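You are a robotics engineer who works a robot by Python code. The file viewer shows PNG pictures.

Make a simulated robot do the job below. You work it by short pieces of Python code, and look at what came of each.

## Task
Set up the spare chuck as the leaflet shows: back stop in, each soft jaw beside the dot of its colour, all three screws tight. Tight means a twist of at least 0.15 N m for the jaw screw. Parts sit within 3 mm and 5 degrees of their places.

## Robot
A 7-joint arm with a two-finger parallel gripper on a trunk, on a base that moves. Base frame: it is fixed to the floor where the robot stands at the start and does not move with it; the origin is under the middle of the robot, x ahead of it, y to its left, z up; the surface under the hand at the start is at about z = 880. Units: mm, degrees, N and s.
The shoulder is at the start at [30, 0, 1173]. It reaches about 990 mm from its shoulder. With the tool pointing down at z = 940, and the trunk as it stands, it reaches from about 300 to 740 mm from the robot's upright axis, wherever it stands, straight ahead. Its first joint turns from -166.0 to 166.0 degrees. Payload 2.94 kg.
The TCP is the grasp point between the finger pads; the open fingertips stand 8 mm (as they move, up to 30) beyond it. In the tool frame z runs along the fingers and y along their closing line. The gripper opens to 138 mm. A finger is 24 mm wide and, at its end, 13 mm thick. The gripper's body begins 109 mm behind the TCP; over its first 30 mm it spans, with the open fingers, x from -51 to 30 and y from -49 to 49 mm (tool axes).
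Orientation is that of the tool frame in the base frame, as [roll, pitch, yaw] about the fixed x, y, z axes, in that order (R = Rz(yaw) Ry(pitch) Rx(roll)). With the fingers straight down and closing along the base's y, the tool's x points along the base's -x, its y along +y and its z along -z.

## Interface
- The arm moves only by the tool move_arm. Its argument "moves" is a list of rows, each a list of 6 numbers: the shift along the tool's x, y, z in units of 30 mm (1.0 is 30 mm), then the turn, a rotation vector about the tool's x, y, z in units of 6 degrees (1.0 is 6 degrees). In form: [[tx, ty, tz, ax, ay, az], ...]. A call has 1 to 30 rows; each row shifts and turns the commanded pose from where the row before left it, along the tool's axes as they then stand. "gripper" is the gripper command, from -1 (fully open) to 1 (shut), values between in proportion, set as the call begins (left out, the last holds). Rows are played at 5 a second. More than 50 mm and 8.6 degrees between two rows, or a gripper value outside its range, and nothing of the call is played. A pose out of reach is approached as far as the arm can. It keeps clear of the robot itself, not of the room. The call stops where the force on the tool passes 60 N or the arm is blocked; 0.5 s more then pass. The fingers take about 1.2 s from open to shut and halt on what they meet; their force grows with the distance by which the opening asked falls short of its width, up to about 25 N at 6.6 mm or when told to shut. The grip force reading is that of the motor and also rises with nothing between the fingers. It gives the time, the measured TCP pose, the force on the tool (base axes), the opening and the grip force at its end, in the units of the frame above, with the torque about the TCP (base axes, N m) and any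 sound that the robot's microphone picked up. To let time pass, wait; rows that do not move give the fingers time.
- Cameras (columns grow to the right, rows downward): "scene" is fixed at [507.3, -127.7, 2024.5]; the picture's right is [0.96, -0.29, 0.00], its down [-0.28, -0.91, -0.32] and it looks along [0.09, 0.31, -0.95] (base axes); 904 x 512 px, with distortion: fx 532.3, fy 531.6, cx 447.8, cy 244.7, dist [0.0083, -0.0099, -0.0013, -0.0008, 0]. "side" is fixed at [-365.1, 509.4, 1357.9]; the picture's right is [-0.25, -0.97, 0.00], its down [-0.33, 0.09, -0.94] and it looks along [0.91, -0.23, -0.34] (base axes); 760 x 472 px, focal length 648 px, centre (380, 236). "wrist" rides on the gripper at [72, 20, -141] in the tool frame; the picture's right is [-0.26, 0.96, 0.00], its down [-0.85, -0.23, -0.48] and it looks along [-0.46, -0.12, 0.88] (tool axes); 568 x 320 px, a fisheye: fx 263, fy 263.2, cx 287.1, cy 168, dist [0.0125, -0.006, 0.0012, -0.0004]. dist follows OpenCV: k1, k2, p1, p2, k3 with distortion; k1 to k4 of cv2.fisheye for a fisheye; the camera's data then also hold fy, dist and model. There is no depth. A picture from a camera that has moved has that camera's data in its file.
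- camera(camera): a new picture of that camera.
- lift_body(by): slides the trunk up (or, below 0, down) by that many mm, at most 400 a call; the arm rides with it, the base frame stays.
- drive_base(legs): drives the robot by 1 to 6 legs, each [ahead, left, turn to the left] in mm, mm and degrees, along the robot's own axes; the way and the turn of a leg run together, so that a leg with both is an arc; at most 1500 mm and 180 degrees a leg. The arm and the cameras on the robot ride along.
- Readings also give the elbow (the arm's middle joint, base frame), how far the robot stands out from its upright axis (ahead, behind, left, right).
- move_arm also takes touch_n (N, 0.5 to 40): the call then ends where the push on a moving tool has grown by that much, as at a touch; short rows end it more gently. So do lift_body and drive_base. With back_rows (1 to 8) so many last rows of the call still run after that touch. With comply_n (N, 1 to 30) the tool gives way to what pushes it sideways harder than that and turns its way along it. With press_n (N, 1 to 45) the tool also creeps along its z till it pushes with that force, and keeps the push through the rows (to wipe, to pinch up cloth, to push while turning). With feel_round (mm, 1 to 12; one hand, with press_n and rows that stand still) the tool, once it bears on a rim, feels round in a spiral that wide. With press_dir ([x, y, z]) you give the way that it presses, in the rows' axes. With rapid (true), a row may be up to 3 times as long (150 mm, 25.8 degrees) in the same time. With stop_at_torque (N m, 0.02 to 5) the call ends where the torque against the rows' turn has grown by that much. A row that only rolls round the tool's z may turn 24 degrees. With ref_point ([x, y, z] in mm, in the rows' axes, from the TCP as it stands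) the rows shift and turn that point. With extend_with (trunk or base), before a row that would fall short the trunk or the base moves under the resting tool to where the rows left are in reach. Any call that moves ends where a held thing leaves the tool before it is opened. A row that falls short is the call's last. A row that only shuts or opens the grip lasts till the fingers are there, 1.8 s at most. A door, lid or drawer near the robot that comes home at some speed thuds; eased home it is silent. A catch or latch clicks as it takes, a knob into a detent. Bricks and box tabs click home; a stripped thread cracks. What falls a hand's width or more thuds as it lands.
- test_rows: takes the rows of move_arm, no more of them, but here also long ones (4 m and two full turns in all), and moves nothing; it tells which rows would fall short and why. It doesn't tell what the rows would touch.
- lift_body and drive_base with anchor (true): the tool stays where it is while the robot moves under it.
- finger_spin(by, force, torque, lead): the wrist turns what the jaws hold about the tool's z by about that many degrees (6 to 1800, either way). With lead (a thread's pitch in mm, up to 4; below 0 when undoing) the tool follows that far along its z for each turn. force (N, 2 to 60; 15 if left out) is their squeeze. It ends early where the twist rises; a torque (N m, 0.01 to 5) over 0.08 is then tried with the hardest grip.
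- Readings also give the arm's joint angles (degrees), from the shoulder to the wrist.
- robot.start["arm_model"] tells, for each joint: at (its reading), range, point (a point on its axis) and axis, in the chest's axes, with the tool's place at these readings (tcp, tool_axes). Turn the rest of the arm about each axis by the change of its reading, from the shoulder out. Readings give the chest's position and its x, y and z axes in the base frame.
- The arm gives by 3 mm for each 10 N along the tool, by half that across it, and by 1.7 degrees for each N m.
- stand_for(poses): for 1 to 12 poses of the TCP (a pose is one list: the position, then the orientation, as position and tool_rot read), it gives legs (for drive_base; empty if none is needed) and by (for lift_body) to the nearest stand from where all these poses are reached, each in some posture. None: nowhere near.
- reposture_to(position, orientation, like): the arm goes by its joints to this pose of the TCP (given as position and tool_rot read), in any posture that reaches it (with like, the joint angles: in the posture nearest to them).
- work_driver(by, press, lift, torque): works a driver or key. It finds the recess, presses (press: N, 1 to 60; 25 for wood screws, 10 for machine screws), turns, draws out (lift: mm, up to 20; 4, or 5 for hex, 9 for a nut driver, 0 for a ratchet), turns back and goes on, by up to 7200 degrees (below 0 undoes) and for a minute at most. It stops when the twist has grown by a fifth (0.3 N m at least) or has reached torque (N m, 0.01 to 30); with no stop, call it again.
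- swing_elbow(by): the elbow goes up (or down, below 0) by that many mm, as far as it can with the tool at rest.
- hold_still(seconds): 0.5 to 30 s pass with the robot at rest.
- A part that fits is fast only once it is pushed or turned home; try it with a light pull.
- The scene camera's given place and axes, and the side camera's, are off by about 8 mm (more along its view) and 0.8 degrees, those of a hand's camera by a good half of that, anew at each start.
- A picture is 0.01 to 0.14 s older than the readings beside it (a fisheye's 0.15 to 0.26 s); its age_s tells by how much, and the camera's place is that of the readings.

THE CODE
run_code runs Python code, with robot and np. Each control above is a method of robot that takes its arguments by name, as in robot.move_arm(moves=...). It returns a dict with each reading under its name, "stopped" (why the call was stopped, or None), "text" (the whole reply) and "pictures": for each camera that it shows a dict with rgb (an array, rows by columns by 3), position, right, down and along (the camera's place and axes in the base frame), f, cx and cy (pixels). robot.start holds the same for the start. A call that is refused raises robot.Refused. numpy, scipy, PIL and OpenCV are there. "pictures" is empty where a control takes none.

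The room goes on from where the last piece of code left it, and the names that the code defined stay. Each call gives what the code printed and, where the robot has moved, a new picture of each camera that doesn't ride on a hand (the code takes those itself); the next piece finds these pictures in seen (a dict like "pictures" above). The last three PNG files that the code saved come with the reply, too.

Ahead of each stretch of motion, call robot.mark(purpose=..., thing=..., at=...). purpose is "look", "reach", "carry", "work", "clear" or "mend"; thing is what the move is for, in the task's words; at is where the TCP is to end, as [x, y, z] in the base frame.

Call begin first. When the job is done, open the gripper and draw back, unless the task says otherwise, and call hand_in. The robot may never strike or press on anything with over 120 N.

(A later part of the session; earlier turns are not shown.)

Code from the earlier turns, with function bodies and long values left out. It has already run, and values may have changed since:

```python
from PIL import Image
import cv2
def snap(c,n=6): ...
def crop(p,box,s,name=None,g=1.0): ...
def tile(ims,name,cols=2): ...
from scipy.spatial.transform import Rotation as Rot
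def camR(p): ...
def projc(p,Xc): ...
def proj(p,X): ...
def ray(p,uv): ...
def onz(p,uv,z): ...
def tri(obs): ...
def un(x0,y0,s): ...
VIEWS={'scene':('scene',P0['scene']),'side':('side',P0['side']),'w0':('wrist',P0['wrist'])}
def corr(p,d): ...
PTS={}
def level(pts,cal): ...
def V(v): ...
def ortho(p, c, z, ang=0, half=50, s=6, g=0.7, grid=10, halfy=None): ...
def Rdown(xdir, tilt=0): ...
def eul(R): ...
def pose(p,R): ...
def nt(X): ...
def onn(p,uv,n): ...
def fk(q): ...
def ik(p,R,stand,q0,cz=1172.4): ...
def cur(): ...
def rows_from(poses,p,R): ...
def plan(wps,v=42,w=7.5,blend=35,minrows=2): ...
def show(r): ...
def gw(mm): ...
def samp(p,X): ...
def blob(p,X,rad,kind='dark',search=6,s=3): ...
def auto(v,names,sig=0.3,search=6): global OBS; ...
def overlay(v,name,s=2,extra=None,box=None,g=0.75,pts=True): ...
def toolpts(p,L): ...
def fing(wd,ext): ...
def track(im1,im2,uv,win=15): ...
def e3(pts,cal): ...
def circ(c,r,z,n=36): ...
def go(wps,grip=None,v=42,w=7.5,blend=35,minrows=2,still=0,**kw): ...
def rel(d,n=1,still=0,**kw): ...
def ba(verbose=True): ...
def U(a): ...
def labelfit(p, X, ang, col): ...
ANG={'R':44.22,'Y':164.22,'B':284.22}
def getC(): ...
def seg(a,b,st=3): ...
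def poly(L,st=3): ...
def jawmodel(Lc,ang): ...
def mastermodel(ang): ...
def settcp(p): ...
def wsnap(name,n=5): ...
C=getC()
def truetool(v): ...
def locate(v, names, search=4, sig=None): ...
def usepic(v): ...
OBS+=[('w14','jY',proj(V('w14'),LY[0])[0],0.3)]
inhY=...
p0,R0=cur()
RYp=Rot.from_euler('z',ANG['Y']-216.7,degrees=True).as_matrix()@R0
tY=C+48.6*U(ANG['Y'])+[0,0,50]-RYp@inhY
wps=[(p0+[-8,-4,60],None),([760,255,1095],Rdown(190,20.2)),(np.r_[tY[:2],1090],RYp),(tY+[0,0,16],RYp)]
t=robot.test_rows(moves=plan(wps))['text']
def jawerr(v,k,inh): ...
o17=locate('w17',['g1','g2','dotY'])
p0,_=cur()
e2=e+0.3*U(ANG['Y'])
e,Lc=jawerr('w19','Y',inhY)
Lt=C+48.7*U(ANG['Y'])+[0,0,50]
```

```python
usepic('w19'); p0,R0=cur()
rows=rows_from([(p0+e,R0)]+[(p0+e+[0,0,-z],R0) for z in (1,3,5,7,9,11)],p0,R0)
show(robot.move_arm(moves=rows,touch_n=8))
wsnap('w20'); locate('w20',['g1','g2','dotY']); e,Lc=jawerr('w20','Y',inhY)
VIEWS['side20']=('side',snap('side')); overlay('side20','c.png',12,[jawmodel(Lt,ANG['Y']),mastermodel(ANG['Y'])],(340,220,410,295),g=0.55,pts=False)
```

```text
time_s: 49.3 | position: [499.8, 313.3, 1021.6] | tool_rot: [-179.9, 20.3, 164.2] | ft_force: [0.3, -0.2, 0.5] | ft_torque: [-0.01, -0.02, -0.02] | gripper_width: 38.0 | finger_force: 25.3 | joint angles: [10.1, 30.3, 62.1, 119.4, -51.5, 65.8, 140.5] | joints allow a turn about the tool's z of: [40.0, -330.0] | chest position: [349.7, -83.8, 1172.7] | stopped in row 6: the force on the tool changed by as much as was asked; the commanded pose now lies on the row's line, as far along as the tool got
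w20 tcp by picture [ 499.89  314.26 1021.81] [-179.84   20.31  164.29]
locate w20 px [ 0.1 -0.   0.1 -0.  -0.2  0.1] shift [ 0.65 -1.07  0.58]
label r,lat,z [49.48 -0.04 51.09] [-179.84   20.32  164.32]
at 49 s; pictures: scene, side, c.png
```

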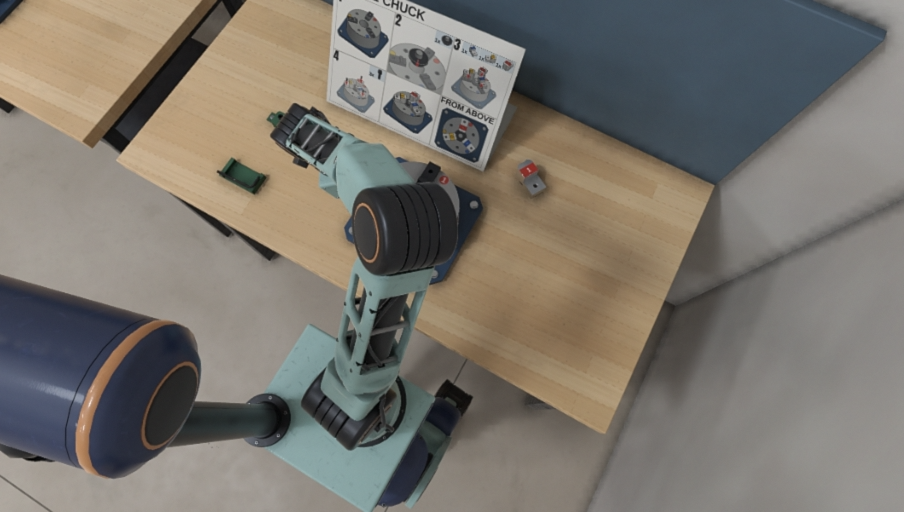

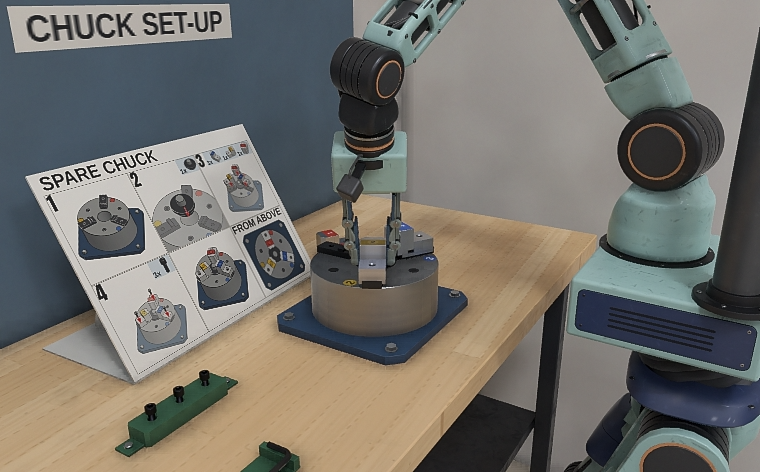

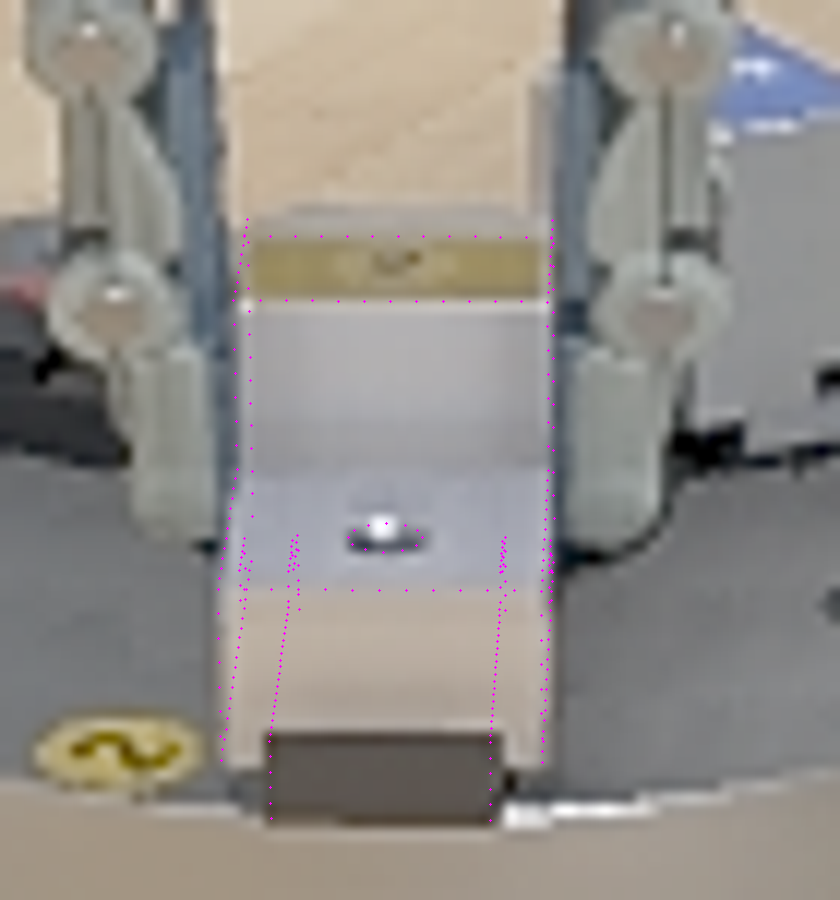

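```python
aR=283.7; gR=PTS['jR']+6*U(aR)+[0,0,-2.5]
robot.mark(purpose='clear',thing='yellow soft jaw',at=[500,313,1022])
show(robot.move_arm(moves=[[0.]*6],gripper=gw(62)))
p0,R0=cur()
wps=[(p0+[0,0,68],Rdown(166,19)),([gR[0]-130,gR[1]-20,1085],Rdown(245,4)),([gR[0],gR[1],1020],Rdown(aR-5)),([gR[0],gR[1],975],Rdown(aR))]
t=robot.test_rows(moves=plan(wps))['text']; print(t)
if t.startswith('every'):
    robot.mark(purpose='reach',thing='red soft jaw',at=[float(x) for x in gR])
    go(wps,blend=25,still=2)
    wsnap('w21'); overlay('w21','a.png',2)
    LR=labelfit(V('w21'),PTS['jR'],aR,'R'); print(LR)
    tile([ortho(V('w21'),LR[0],LR[0][2]-dz,aR,60,8,0.8,10,28) for dz in (0,22)],'b.png',1)
```

```text
time_s: 50.1 | position: [501.4, 311.4, 1022.8] | tool_rot: [-179.9, 20.3, 164.2] | ft_force: [0.0, 0.1, -1.0] | mean force: [0.17, 0.17, 0.01] | ft_torque: [0.0, 0.01, 0.0] | gripper_width: 61.7 | finger_force: 0.0 | joint angles: [10.3, 30.3, 62.0, 119.5, -51.6, 65.7, 140.4] | joints allow a turn about the tool's z of: [40.0, -330.0] | chest position: [349.7, -83.8, 1172.8]
every row is in reach
time_s: 54.5 | position: [833.5, 317.5, 973.9] | tool_rot: [179.9, 0.1, -76.1] | ft_force: [-0.4, 0.1, 0.2] | mean force: [0.24, 0.43, -0.45] | ft_torque: [0.0, 0.0, 0.03] | gripper_width: 61.7 | finger_force: 0.0 | joint angles: [40.7, 70.7, 75.6, 75.9, -67.4, 81.6, -29.0] | joints allow a turn about the tool's z of: [260.0, -140.0] | chest position: [349.8, -83.9, 1172.8]
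w21 tcp by picture [833.94 317.13 974.53] [179.92   0.05 -76.09]
(array([832.77, 321.74, 926.5 ]), np.float64(283.15530283433503), array([21.54, 37.13]))
at 55 s; pictures: scene, side, a.png, b.png
```

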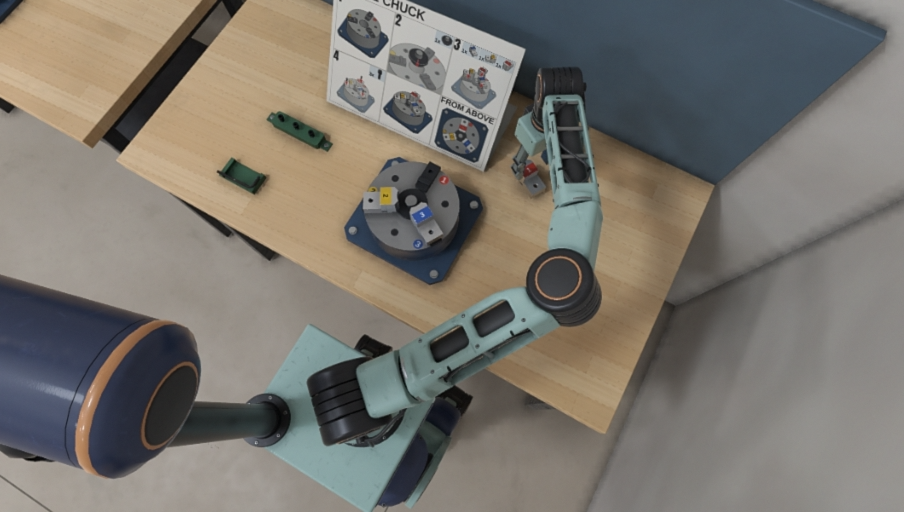

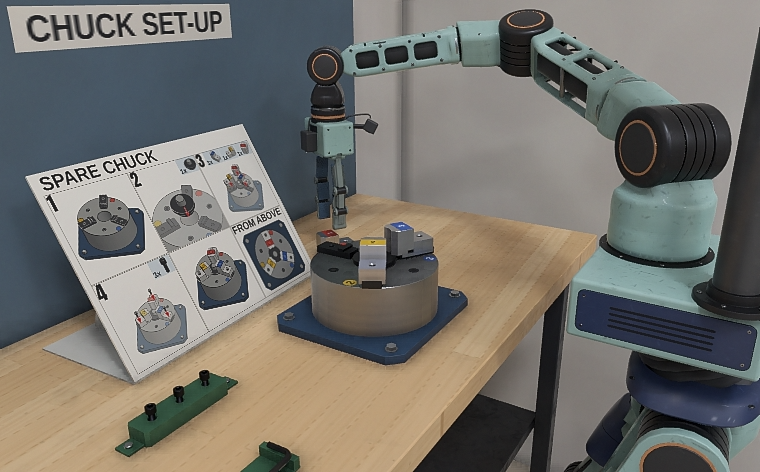

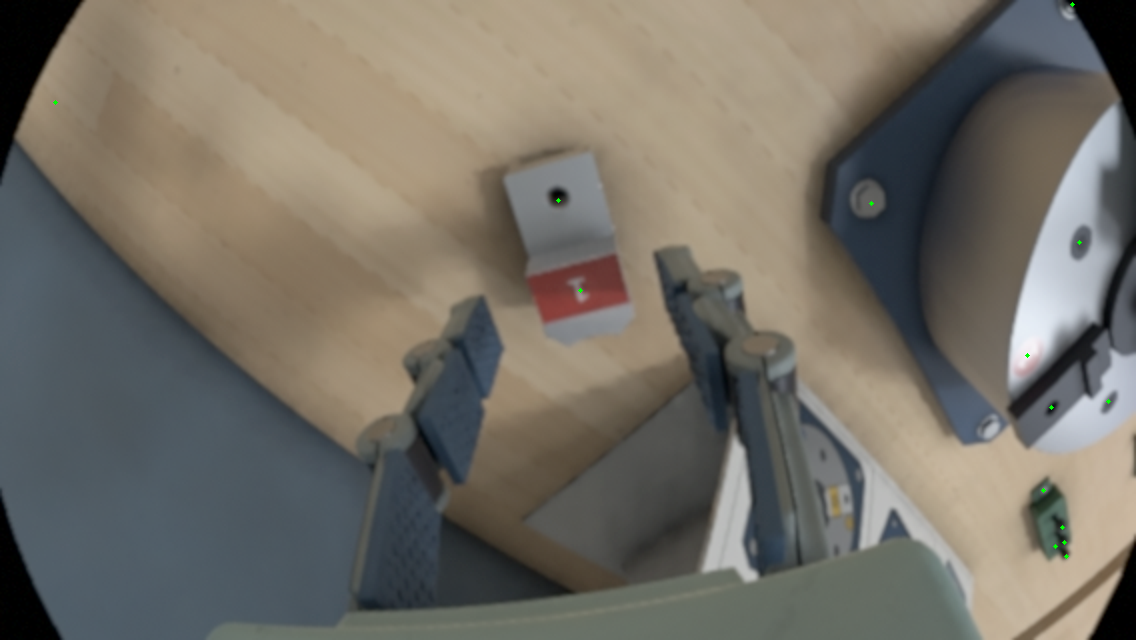

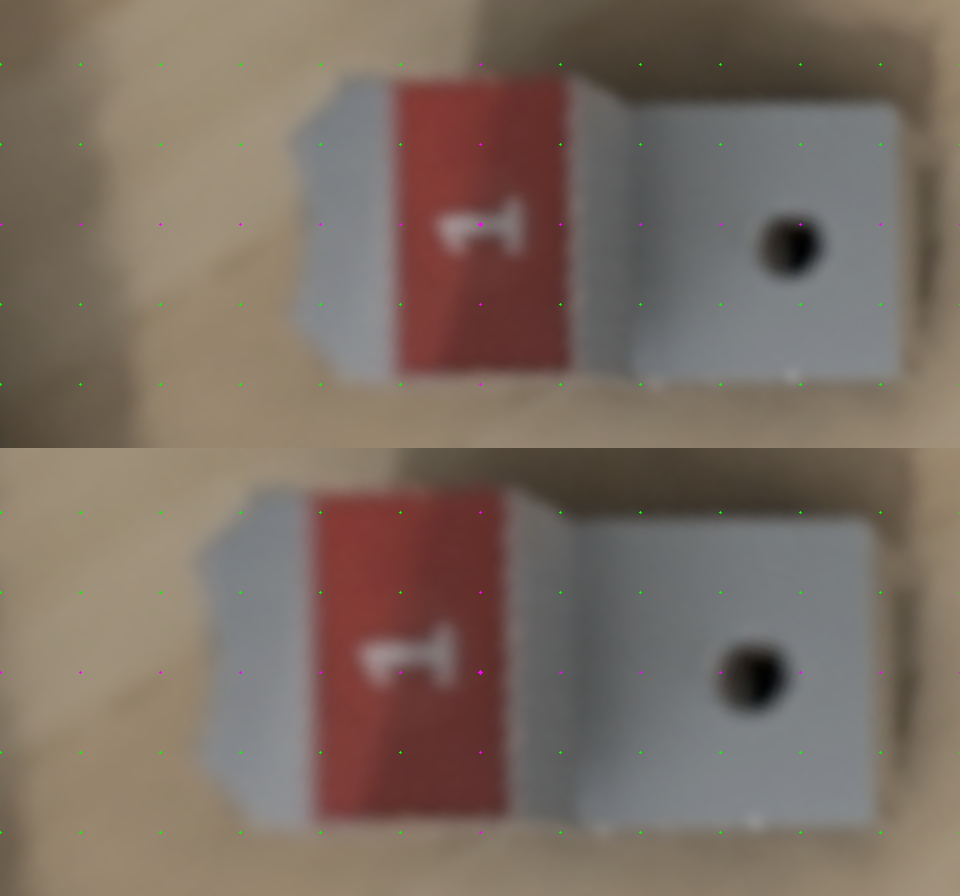

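```python
OBS+=[('w21','jR',proj(V('w21'),LR[0])[0],0.3)]+o17
auto('w21',['g3','g1'],0.4,4)
usepic('w21'); aR=283.6; gR=LR[0]+6*U(aR)+[0,0,-2.5]
go([(gR,Rdown(aR))],v=15,still=1)
wsnap('w22'); L=labelfit(V('w22'),LR[0],aR,'R'); print(L)
d=L[0]+6*U(aR)-VIEWS['w22'][1]['tcp']; d[2]=0; print(d)
if np.linalg.norm(d)<4:
    rel(d if np.linalg.norm(d)>1.5 else [0,0,0],1,3,gripper=1)
    ba(['jR','s1','s2','s3']); C=getC(); print(C)
    p=wsnap('w23'); L=labelfit(V('w23'),PTS['jR'],aR,'R'); inhR=p['R'].T@(L[0]-p['tcp']); print(L,inhR)
    tile([ortho(V('w23'),L[0],L[0][2]-dz,aR,60,8,0.8,10,28) for dz in (0,22)],'b.png',1)
```

```text
w21 g3 [-1.62  0.25] score 69 [539.94 120.99]
w21 g1 [-3.31  1.43] score 65 [554.27 200.81]
time_s: 56.1 | position: [832.3, 315.1, 923.5] | tool_rot: [179.9, 0.1, -76.6] | ft_force: [-0.3, 0.7, -0.7] | ft_torque: [0.02, -0.01, 0.0] | gripper_width: 61.7 | finger_force: 0.0 | joint angles: [40.7, 74.6, 73.1, 77.4, -70.7, 77.6, -27.3] | joints allow a turn about the tool's z of: [270.0, -140.0] | chest position: [349.7, -83.8, 1173.1]
w22 tcp by picture [833.2  316.3  924.03] [179.95   0.03 -76.54]
(array([831.95, 323.64, 926.5 ]), np.float64(280.6874981308774), array([20.77, 35.81]))
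[0.16 1.51 0.  ]
time_s: 57.3 | position: [833.2, 317.0, 924.0] | tool_rot: [179.9, 0.1, -76.6] | ft_force: [-0.1, -0.1, 0.1] | mean force: [0.1, 0.42, -0.27] | ft_torque: [0.01, -0.02, -0.03] | gripper_width: 38.1 | finger_force: 24.6 | joint angles: [40.4, 74.6, 73.0, 77.0, -70.6, 77.6, -27.4] | joints allow a turn about the tool's z of: [270.0, -140.0] | chest position: [349.7, -83.8, 1173.1]
w0 tcp err [-0.45  0.09  0.06 -0.09 -0.    0.01]
w1 tcp err [ 0.79 -0.5   0.    0.05  0.12  0.03]
w2b tcp err [ 0.48  0.29 -0.02 -0.01  0.    0.07]
w3 tcp err [-0.02 -0.33 -0.02  0.   -0.   -0.  ]
w4 tcp err [-0.47 -0.12 -0.22 -0.   -0.01  0.01]
w5 tcp err [-0.23 -0.83 -0.15  0.05 -0.04 -0.  ]
w7 tcp err [-0.29  0.77  0.01  0.    0.01 -0.06]
w8 tcp err [-0.17 -0.01 -0.    0.   -0.   -0.  ]
w9 tcp err [ 0.03  0.18  0.01 -0.    0.   -0.  ]
w11 tcp err [ 0.06 -0.13 -0.67  0.03 -0.05 -0.04]
w14 tcp err [ 0.1   0.34  0.03 -0.01  0.    0.  ]
w17 tcp err [ 0.09  0.35  0.24 -0.   -0.    0.05]
w21 tcp err [ 0.24 -0.46  0.53  0.01 -0.05 -0.04]
scene [ 3.9   1.84 13.87 -1.2  -0.18 -0.12] +- [2.25 2.65 1.4  0.13 0.11 0.06]
side [-7.18 -2.26  6.08 -0.02 -0.42  0.2 ] +- [1.44 1.54 1.64 0.07 0.07 0.08]
wrist [ 0.91 -0.71 -5.54  0.31 -0.34  0.08] +- [0.35 0.51 0.77 0.09 0.08 0.07]
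jR [832.48 321.57 925.55] +- [0.48 0.43 0.92]
s1 [325.7  620.42 918.07] +- [0.99 0.87 1.11]
s2 [354.78 590.26 918.07] +- [0.81 0.8  1.1 ]
s3 [384.09 560.11 918.04] +- [0.79 0.77 1.1 ]
[556.67 297.55 972.8 ]
w23 tcp by picture [833.43 316.59 924.52] [179.86   0.05 -76.5 ]
(array([833.08, 322.9 , 925.55]), np.float64(279.4891413426533), array([21.85, 35.6 ])) [-6.22 -1.13 -1.03]
at 57 s; pictures: scene, side, b.png
```

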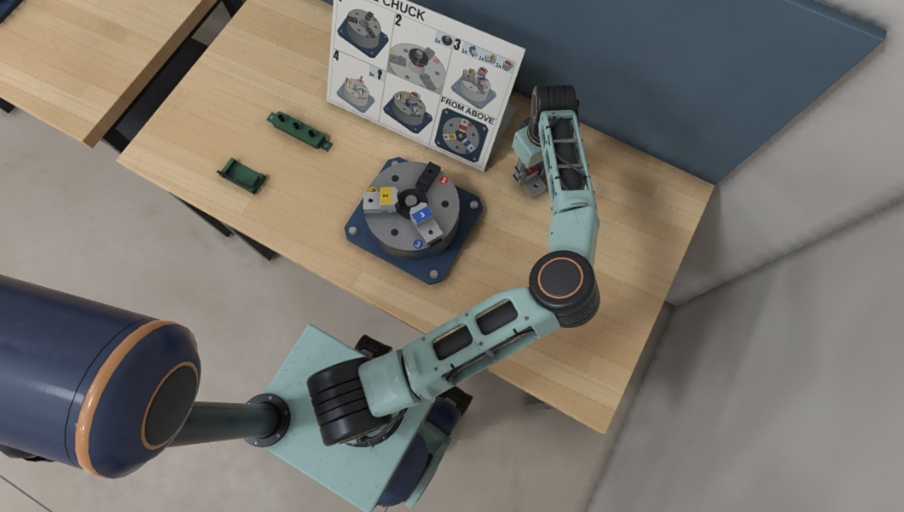

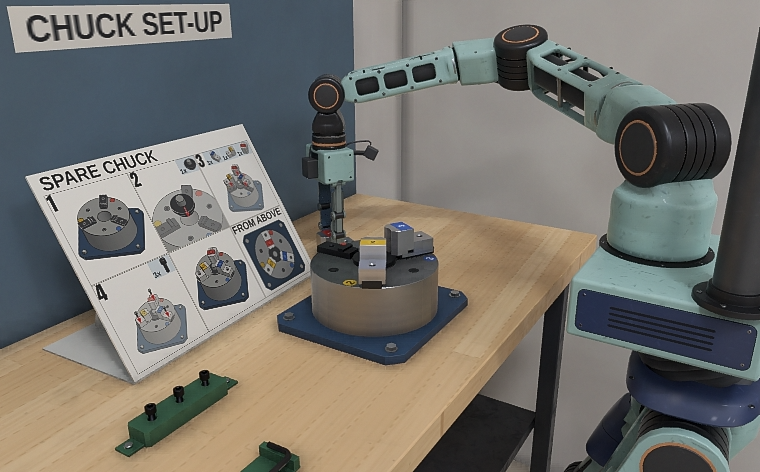

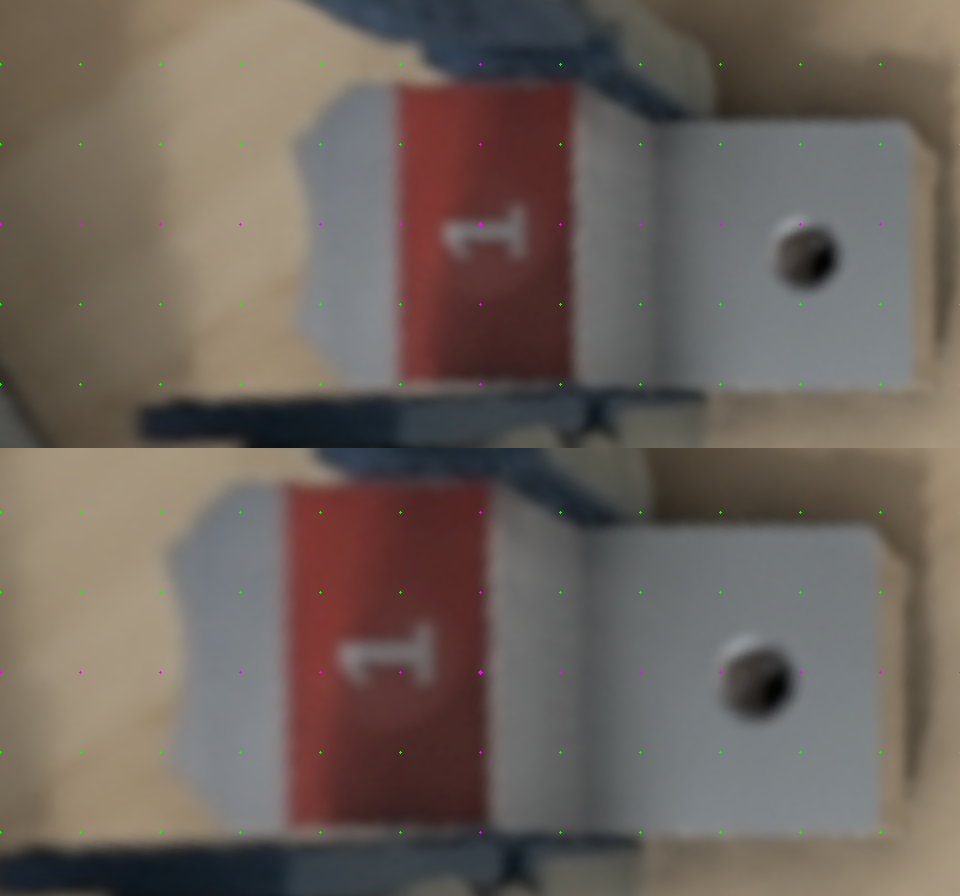

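```python
inhR=np.array([-5.25,0.0,-1.03])
usepic('w23'); p0,R0=cur(); RRp=Rdown(ANG['R'])
tR=C+48.7*U(ANG['R'])+[0,0,50]-RRp@inhR
robot.mark(purpose='carry',thing='red soft jaw',at=[float(x) for x in tR])
wps=[(p0+[-5,-3,75],Rdown(292)),([730,305,1075],Rdown(345)),(np.r_[tR[:2],1075],Rdown(42)),(tR+[0,0,14],RRp)]
t=robot.test_rows(moves=plan(wps))['text']; print(t)
if t.startswith('every'):
    go(wps,still=3)
    wsnap('w24'); overlay('w24','a.png',2)
```

```text
every row is in reach
time_s: 61.8 | position: [594.2, 334.0, 1033.2] | tool_rot: [180.0, 0.0, 44.1] | ft_force: [0.6, 0.1, -0.8] | mean force: [0.12, 0.19, -2.07] | ft_torque: [-0.01, 0.0, -0.04] | gripper_width: 38.1 | finger_force: 25.2 | joint angles: [38.6, 70.8, 95.9, 107.8, -69.9, 89.5, -110.3] | joints allow a turn about the tool's z of: [330.0, -60.0] | chest position: [351.9, -84.6, 1175.6]
w24 tcp by picture [ 594.07  335.08 1033.26] [-179.91   -0.13   44.23]
at 62 s; pictures: scene, side, a.png
```

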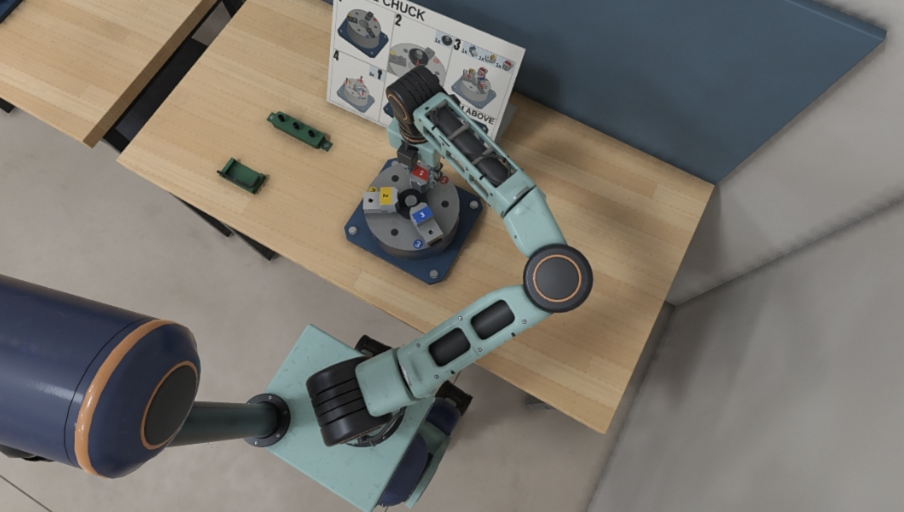

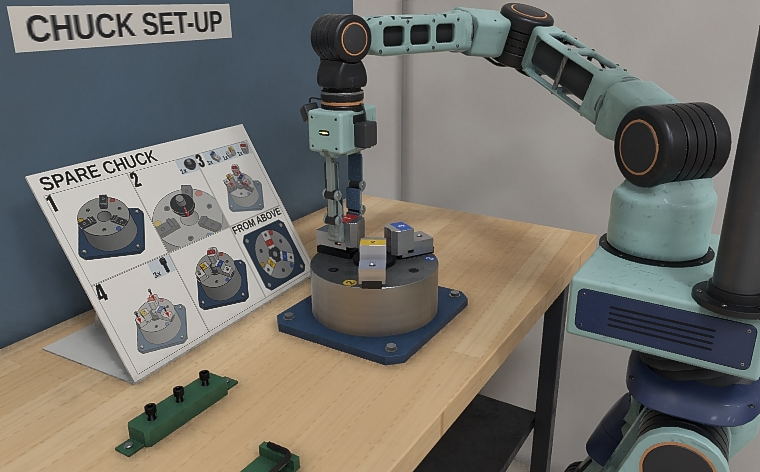

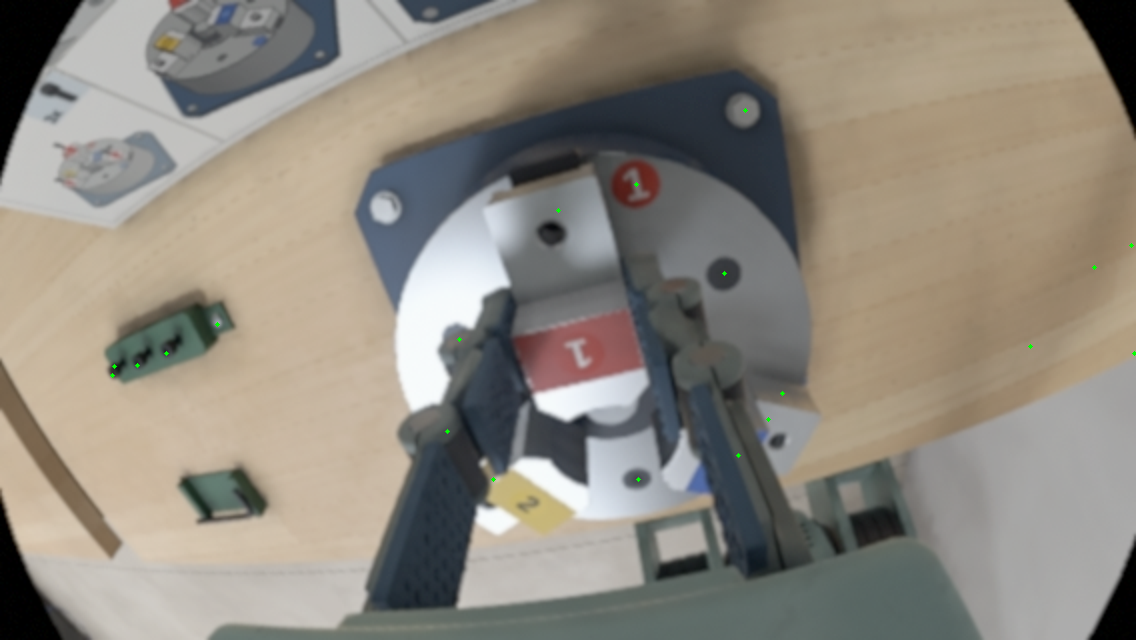

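```python
o24=locate('w24',['g2','g3','dotR']); e,Lc=jawerr('w24','R',inhR)
VIEWS['side24']=('side',snap('side')); overlay('side24','c.png',16,[jawmodel(Lc,ANG['R']),mastermodel(ANG['R'])],(305,205,375,265),g=0.55,pts=False)
overlay('w24','a.png',6,[jawmodel(Lc,ANG['R']),mastermodel(ANG['R'])],(210,60,370,220),g=0.55,pts=False)
```

```text
locate w24 px [ 0.2  0.1 -0.  -0.1 -0.1  0. ] shift [ 0.26 -0.01  0.1 ]
label r,lat,z [47.9   0.62 61.59] [-179.9    -0.11   44.33]
at 62 s; pictures: c.png, a.png
```

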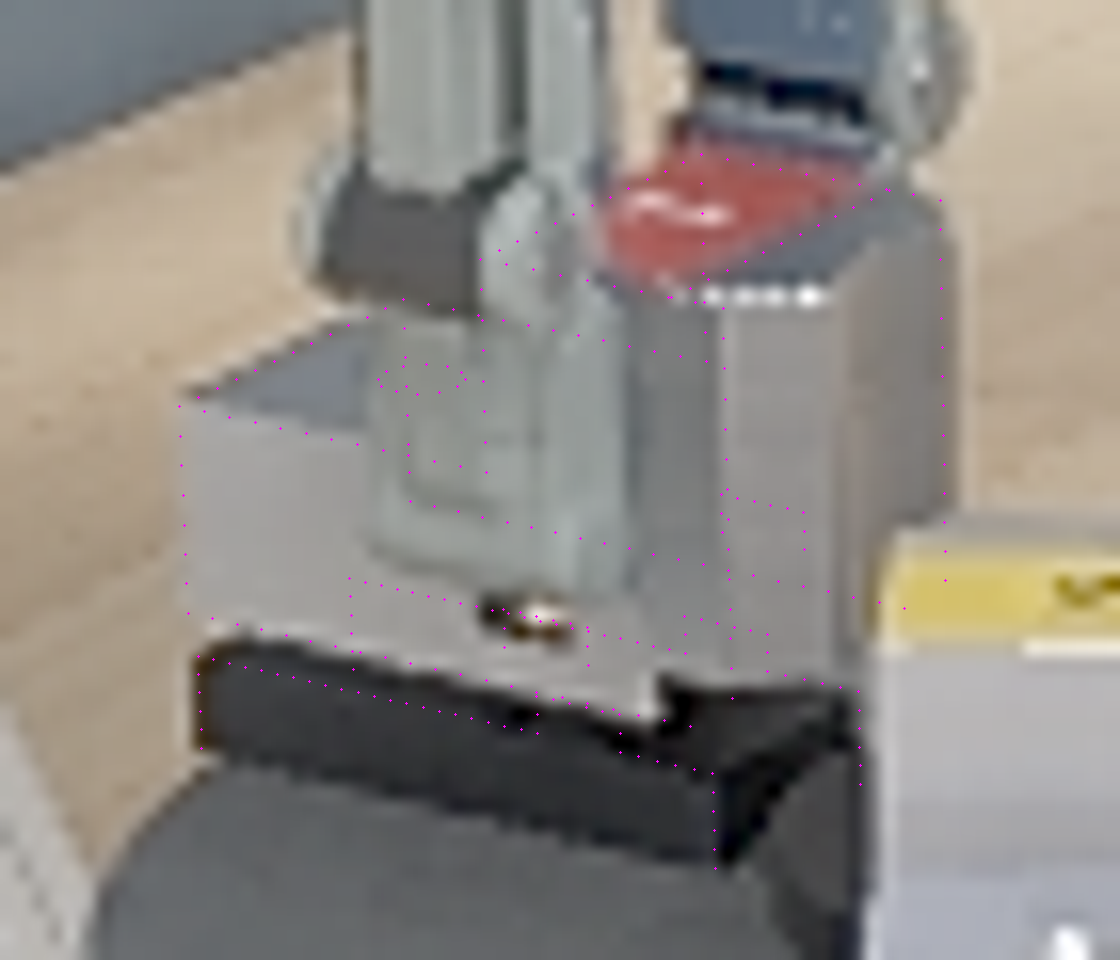

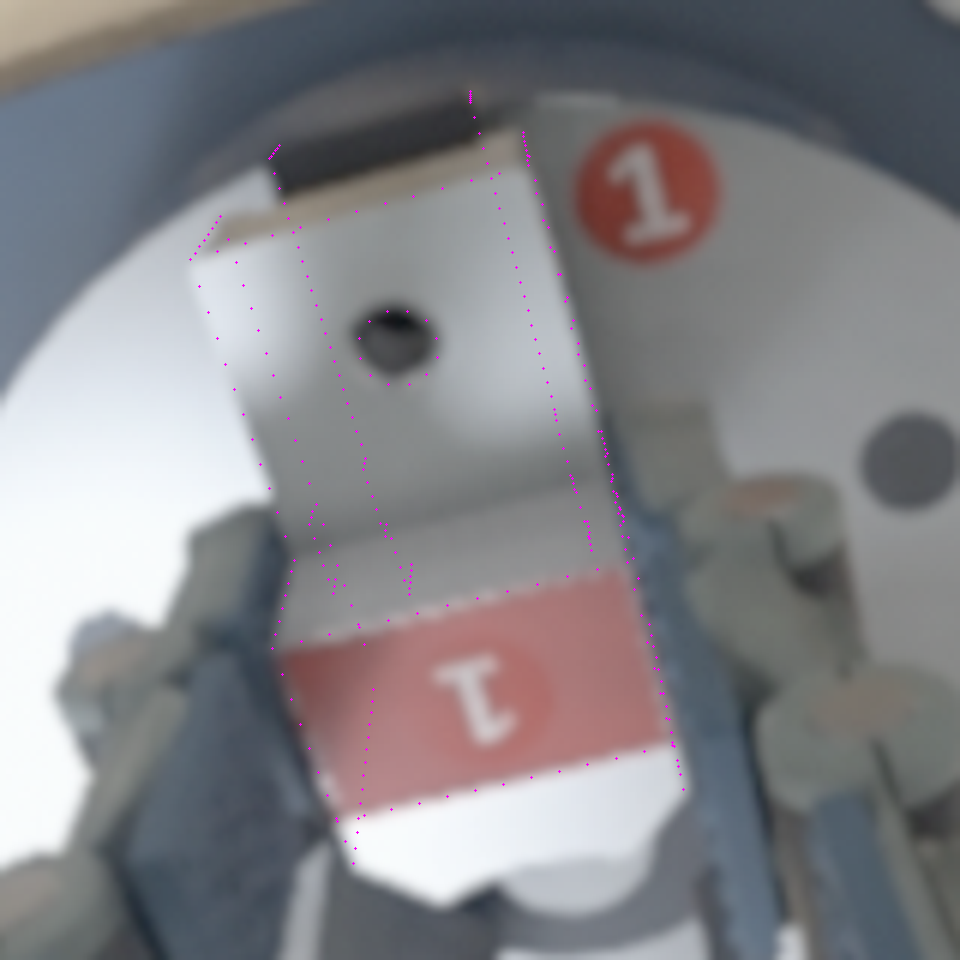

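```python
usepic('w24'); p0,R0=cur(); e2=e-0.2*U(ANG['R'])
rows=rows_from([(p0+e2+[0,0,-z],R0) for z in (2,4,6,8,10,12,14,16,18)],p0,R0)
show(robot.move_arm(moves=rows,touch_n=8))
wsnap('w25'); o25=locate('w25',['g2','g3','dotR']); e,Lc=jawerr('w25','R',inhR)
Lt=C+48.7*U(ANG['R'])+[0,0,50]
VIEWS['side25']=('side',snap('side')); overlay('side25','c.png',16,[jawmodel(Lt,ANG['R']),mastermodel(ANG['R'])],(305,205,375,265),g=0.55,pts=False)
```

```text
time_s: 63.8 | position: [595.4, 336.7, 1026.5] | tool_rot: [180.0, 0.0, 44.1] | ft_force: [0.7, -0.9, 0.0] | ft_torque: [-0.01, -0.01, -0.01] | gripper_width: 38.1 | finger_force: 24.9 | joint angles: [38.4, 71.7, 95.3, 107.9, -71.0, 89.3, -110.1] | joints allow a turn about the tool's z of: [330.0, -60.0] | chest position: [351.8, -84.8, 1175.5] | stopped in row 7: the force on the tool changed by as much as was asked; the commanded pose now lies on the row's line, as far along as the tool got
w25 tcp by picture [ 596.28  336.45 1025.37] [179.91  -0.07  44.24]
locate w25 px [ 0.1  0.1 -0.1 -0.1 -0.   0.1] shift [-0.45 -0.07  0.29]
label r,lat,z [49.89  0.51 53.89] [179.92  -0.04  44.27]
at 64 s; pictures: scene, side, c.png
```

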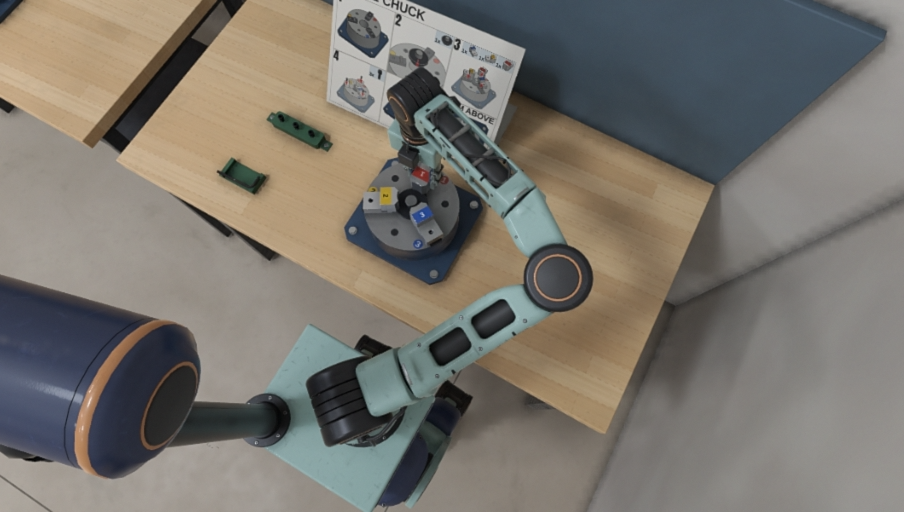

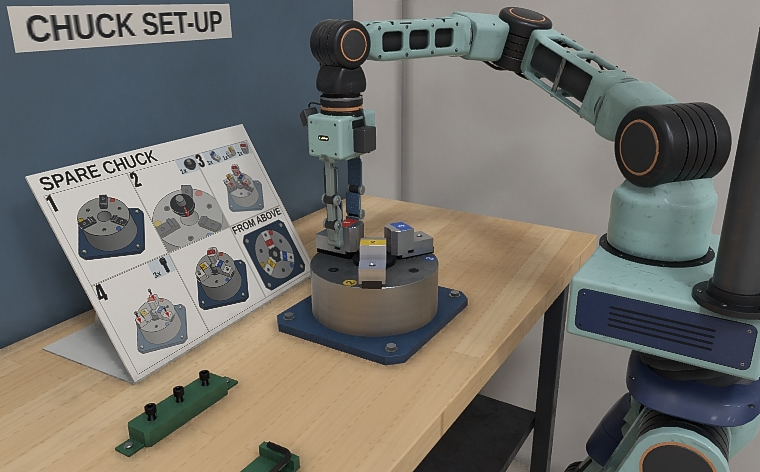

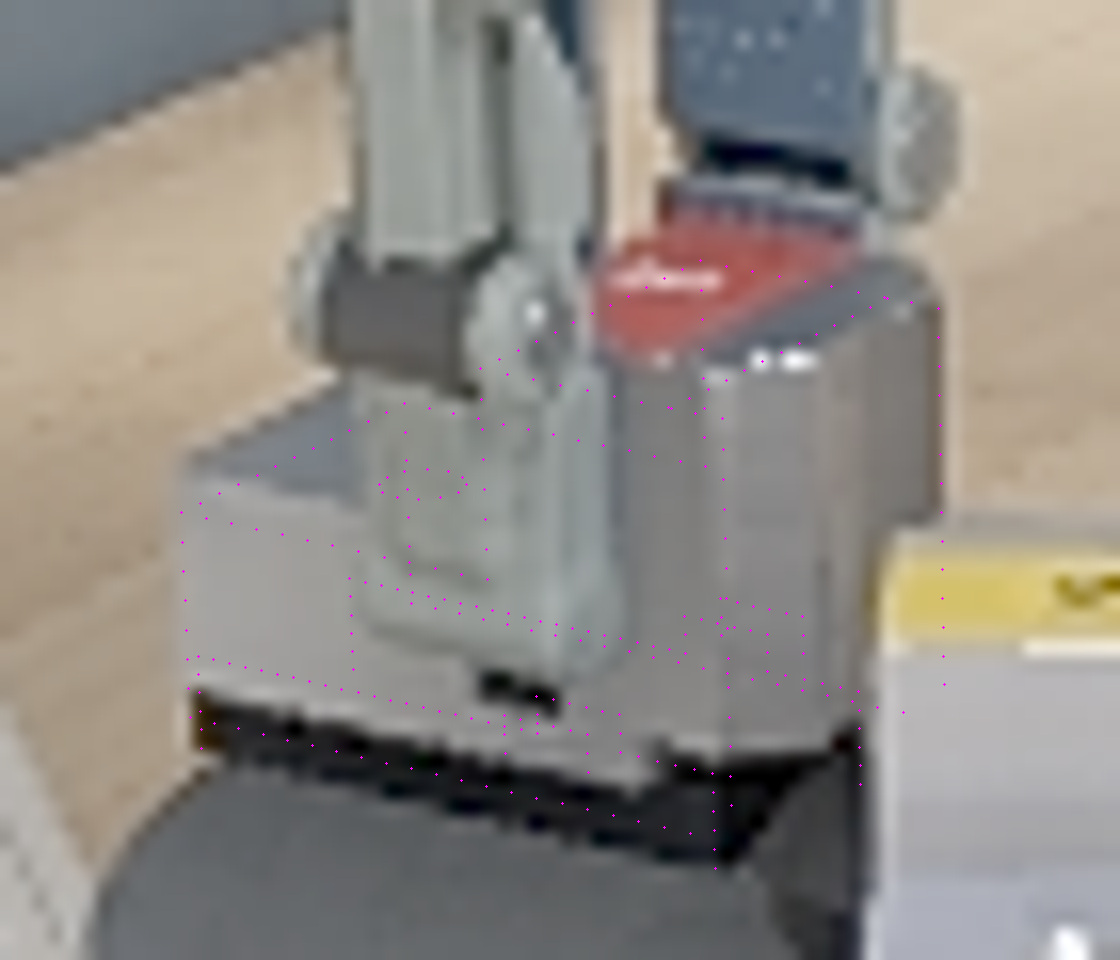

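```python
usepic('w25'); p0,R0=cur(); e2=e-0.2*U(ANG['R'])
rows=rows_from([(p0+e2+[0,0,-z],R0) for z in (-0.3,0.5,2,4,6,8,10)],p0,R0)
show(robot.move_arm(moves=rows,touch_n=8))
wsnap('w26'); o26=locate('w26',['g2','g3','dotR']); e,Lc=jawerr('w26','R',inhR)
VIEWS['side26']=('side',snap('side')); overlay('side26','c.png',16,[jawmodel(Lt,ANG['R']),mastermodel(ANG['R'])],(305,205,375,265),g=0.55,pts=False)
```

```text
time_s: 65.9 | position: [594.7, 333.8, 1019.6] | tool_rot: [180.0, 0.0, 44.1] | ft_force: [-0.3, 0.4, 0.6] | ft_torque: [-0.04, 0.01, -0.03] | gripper_width: 38.1 | finger_force: 24.0 | joint angles: [38.6, 71.8, 94.8, 108.5, -71.2, 88.6, -109.9] | joints allow a turn about the tool's z of: [330.0, -60.0] | chest position: [351.8, -84.8, 1175.5] | stopped in row 7: the force on the tool changed by as much as was asked; the commanded pose now lies on the row's line, as far along as the tool got
w26 tcp by picture [ 594.47  335.87 1021.22] [180.     0.01  44.23]
locate w26 px [ 0.1 -0.1 -0.  -0.2 -0.   0.2] shift [ 0.54 -0.74 -0.5 ]
label r,lat,z [48.43  0.19 48.95] [180.    -0.    44.29]
at 66 s; pictures: scene, side, c.png
```

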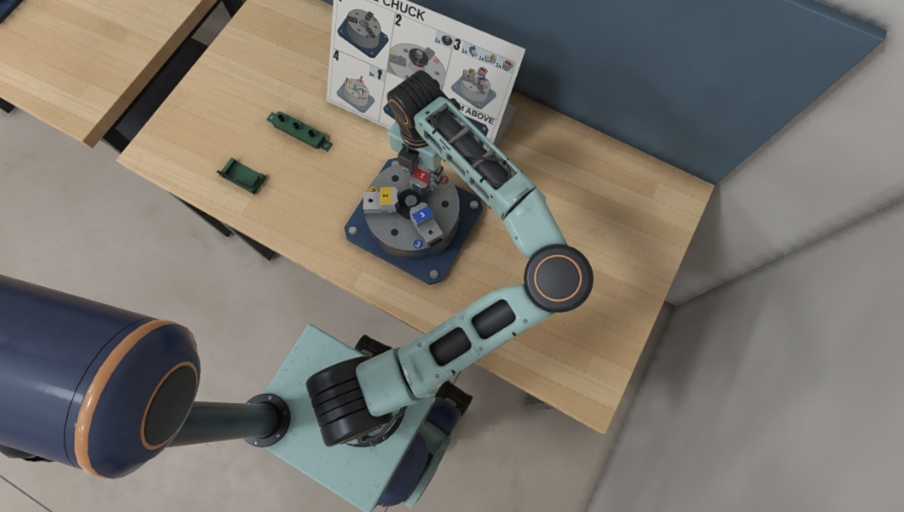

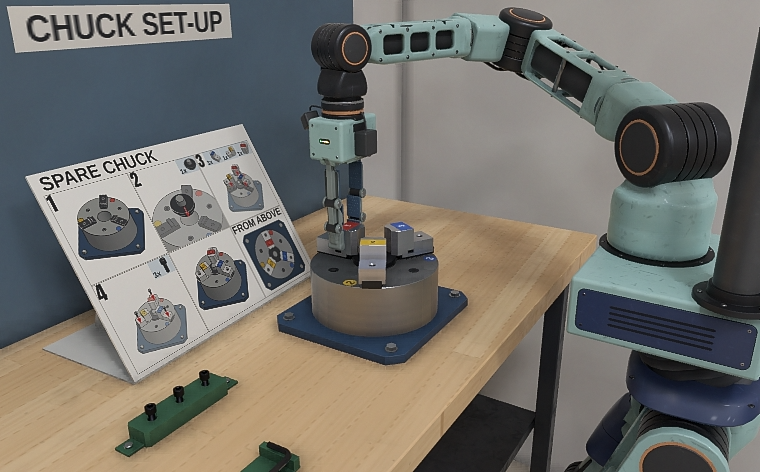

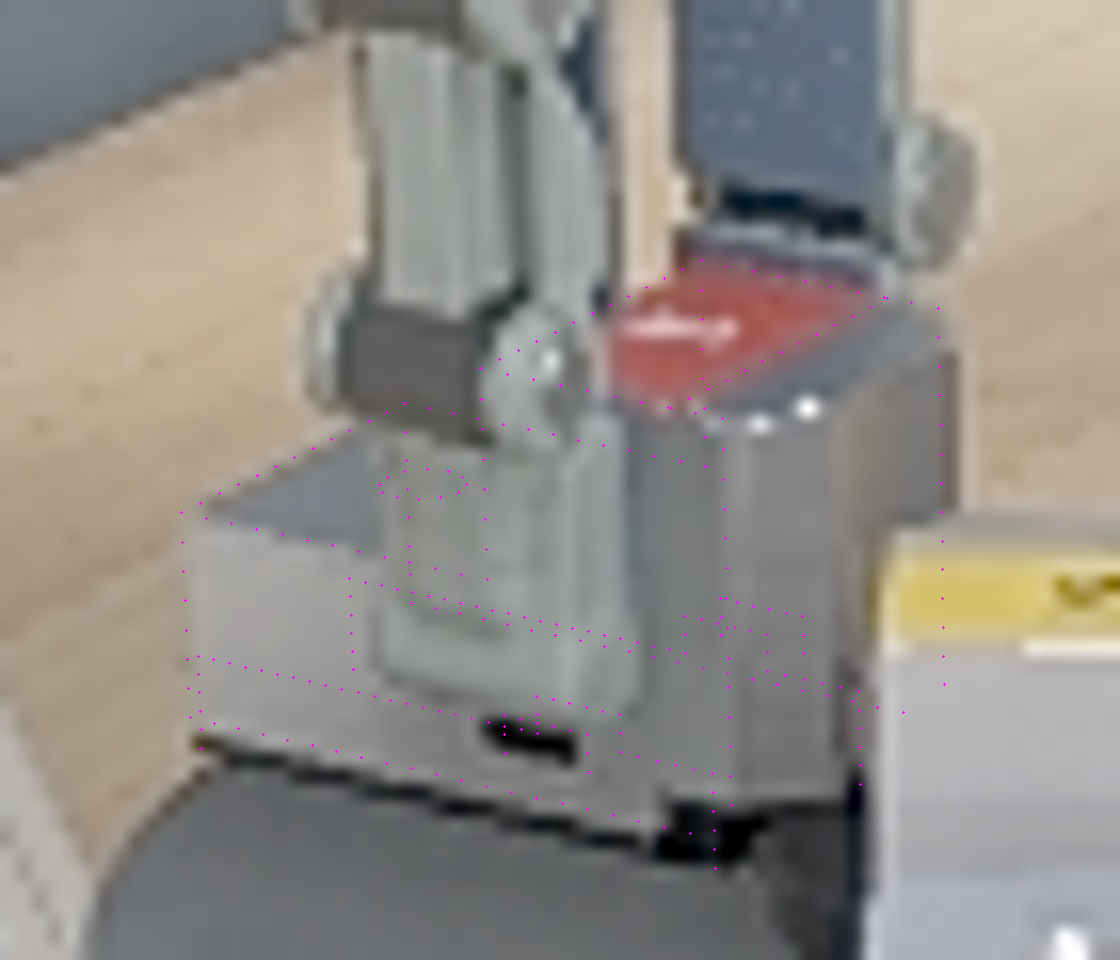

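```python
OBS+=o24+o26
def screwmodel(X,hh=10,rh=6.5,L=25):
    return circ(X,rh,X[2],20)+circ(X,rh,X[2]-hh,20)+circ(X,4,X[2]-hh-L,12)
def elev(p,X,half=15,z0=-40,z1=8,s=14,g=0.55,ang=None):
    d=np.array(X)-p['position']; d[2]=0; d/=np.linalg.norm(d); rgt=np.array([d[1],-d[0],0]) if ang is None else U(ang)
    u=(np.arange(int(2*half*s))+.5)/s-half; z=z1-(np.arange(int((z1-z0)*s))+.5)/s
    Uu,Z=np.meshgrid(u,z); Pp=np.array(X)+Uu.ravel()[:,None]*rgt+Z.ravel()[:,None]*np.array([0,0,1])
    uv=proj(p,Pp).astype(np.float32).reshape(Uu.shape+(2,))
    im=cv2.remap((255*(p['rgb']/255.)**g).astype(np.uint8),uv[...,0],uv[...,1],cv2.INTER_CUBIC)
    for gx in range(-int(half//5)*5,int(half)+1,5):
        for gz in range(int(z0//5)*5,int(z1)+1,5): cv2.circle(im,(int((gx+half)*s),int((z1-gz)*s)),2 if gx==0 and gz==0 else 1,(0,255,0) if gx and gz else (255,0,255),-1)
    return Image.fromarray(im)
tile([elev(V('side26'),PTS[k]) for k in ('s1','s2','s3')],'a.png',3)
overlay('side26','b.png',14,[screwmodel(PTS[k],L=9) for k in ('s1','s2','s3')],(135,362,225,428),g=0.55)
overlay('w26','c.png',12,[screwmodel(PTS[k],L=9) for k in ('s1','s2','s3')],(40,145,130,205),g=0.55)
```

```text
at 66 s; pictures: a.png, b.png, c.png
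```

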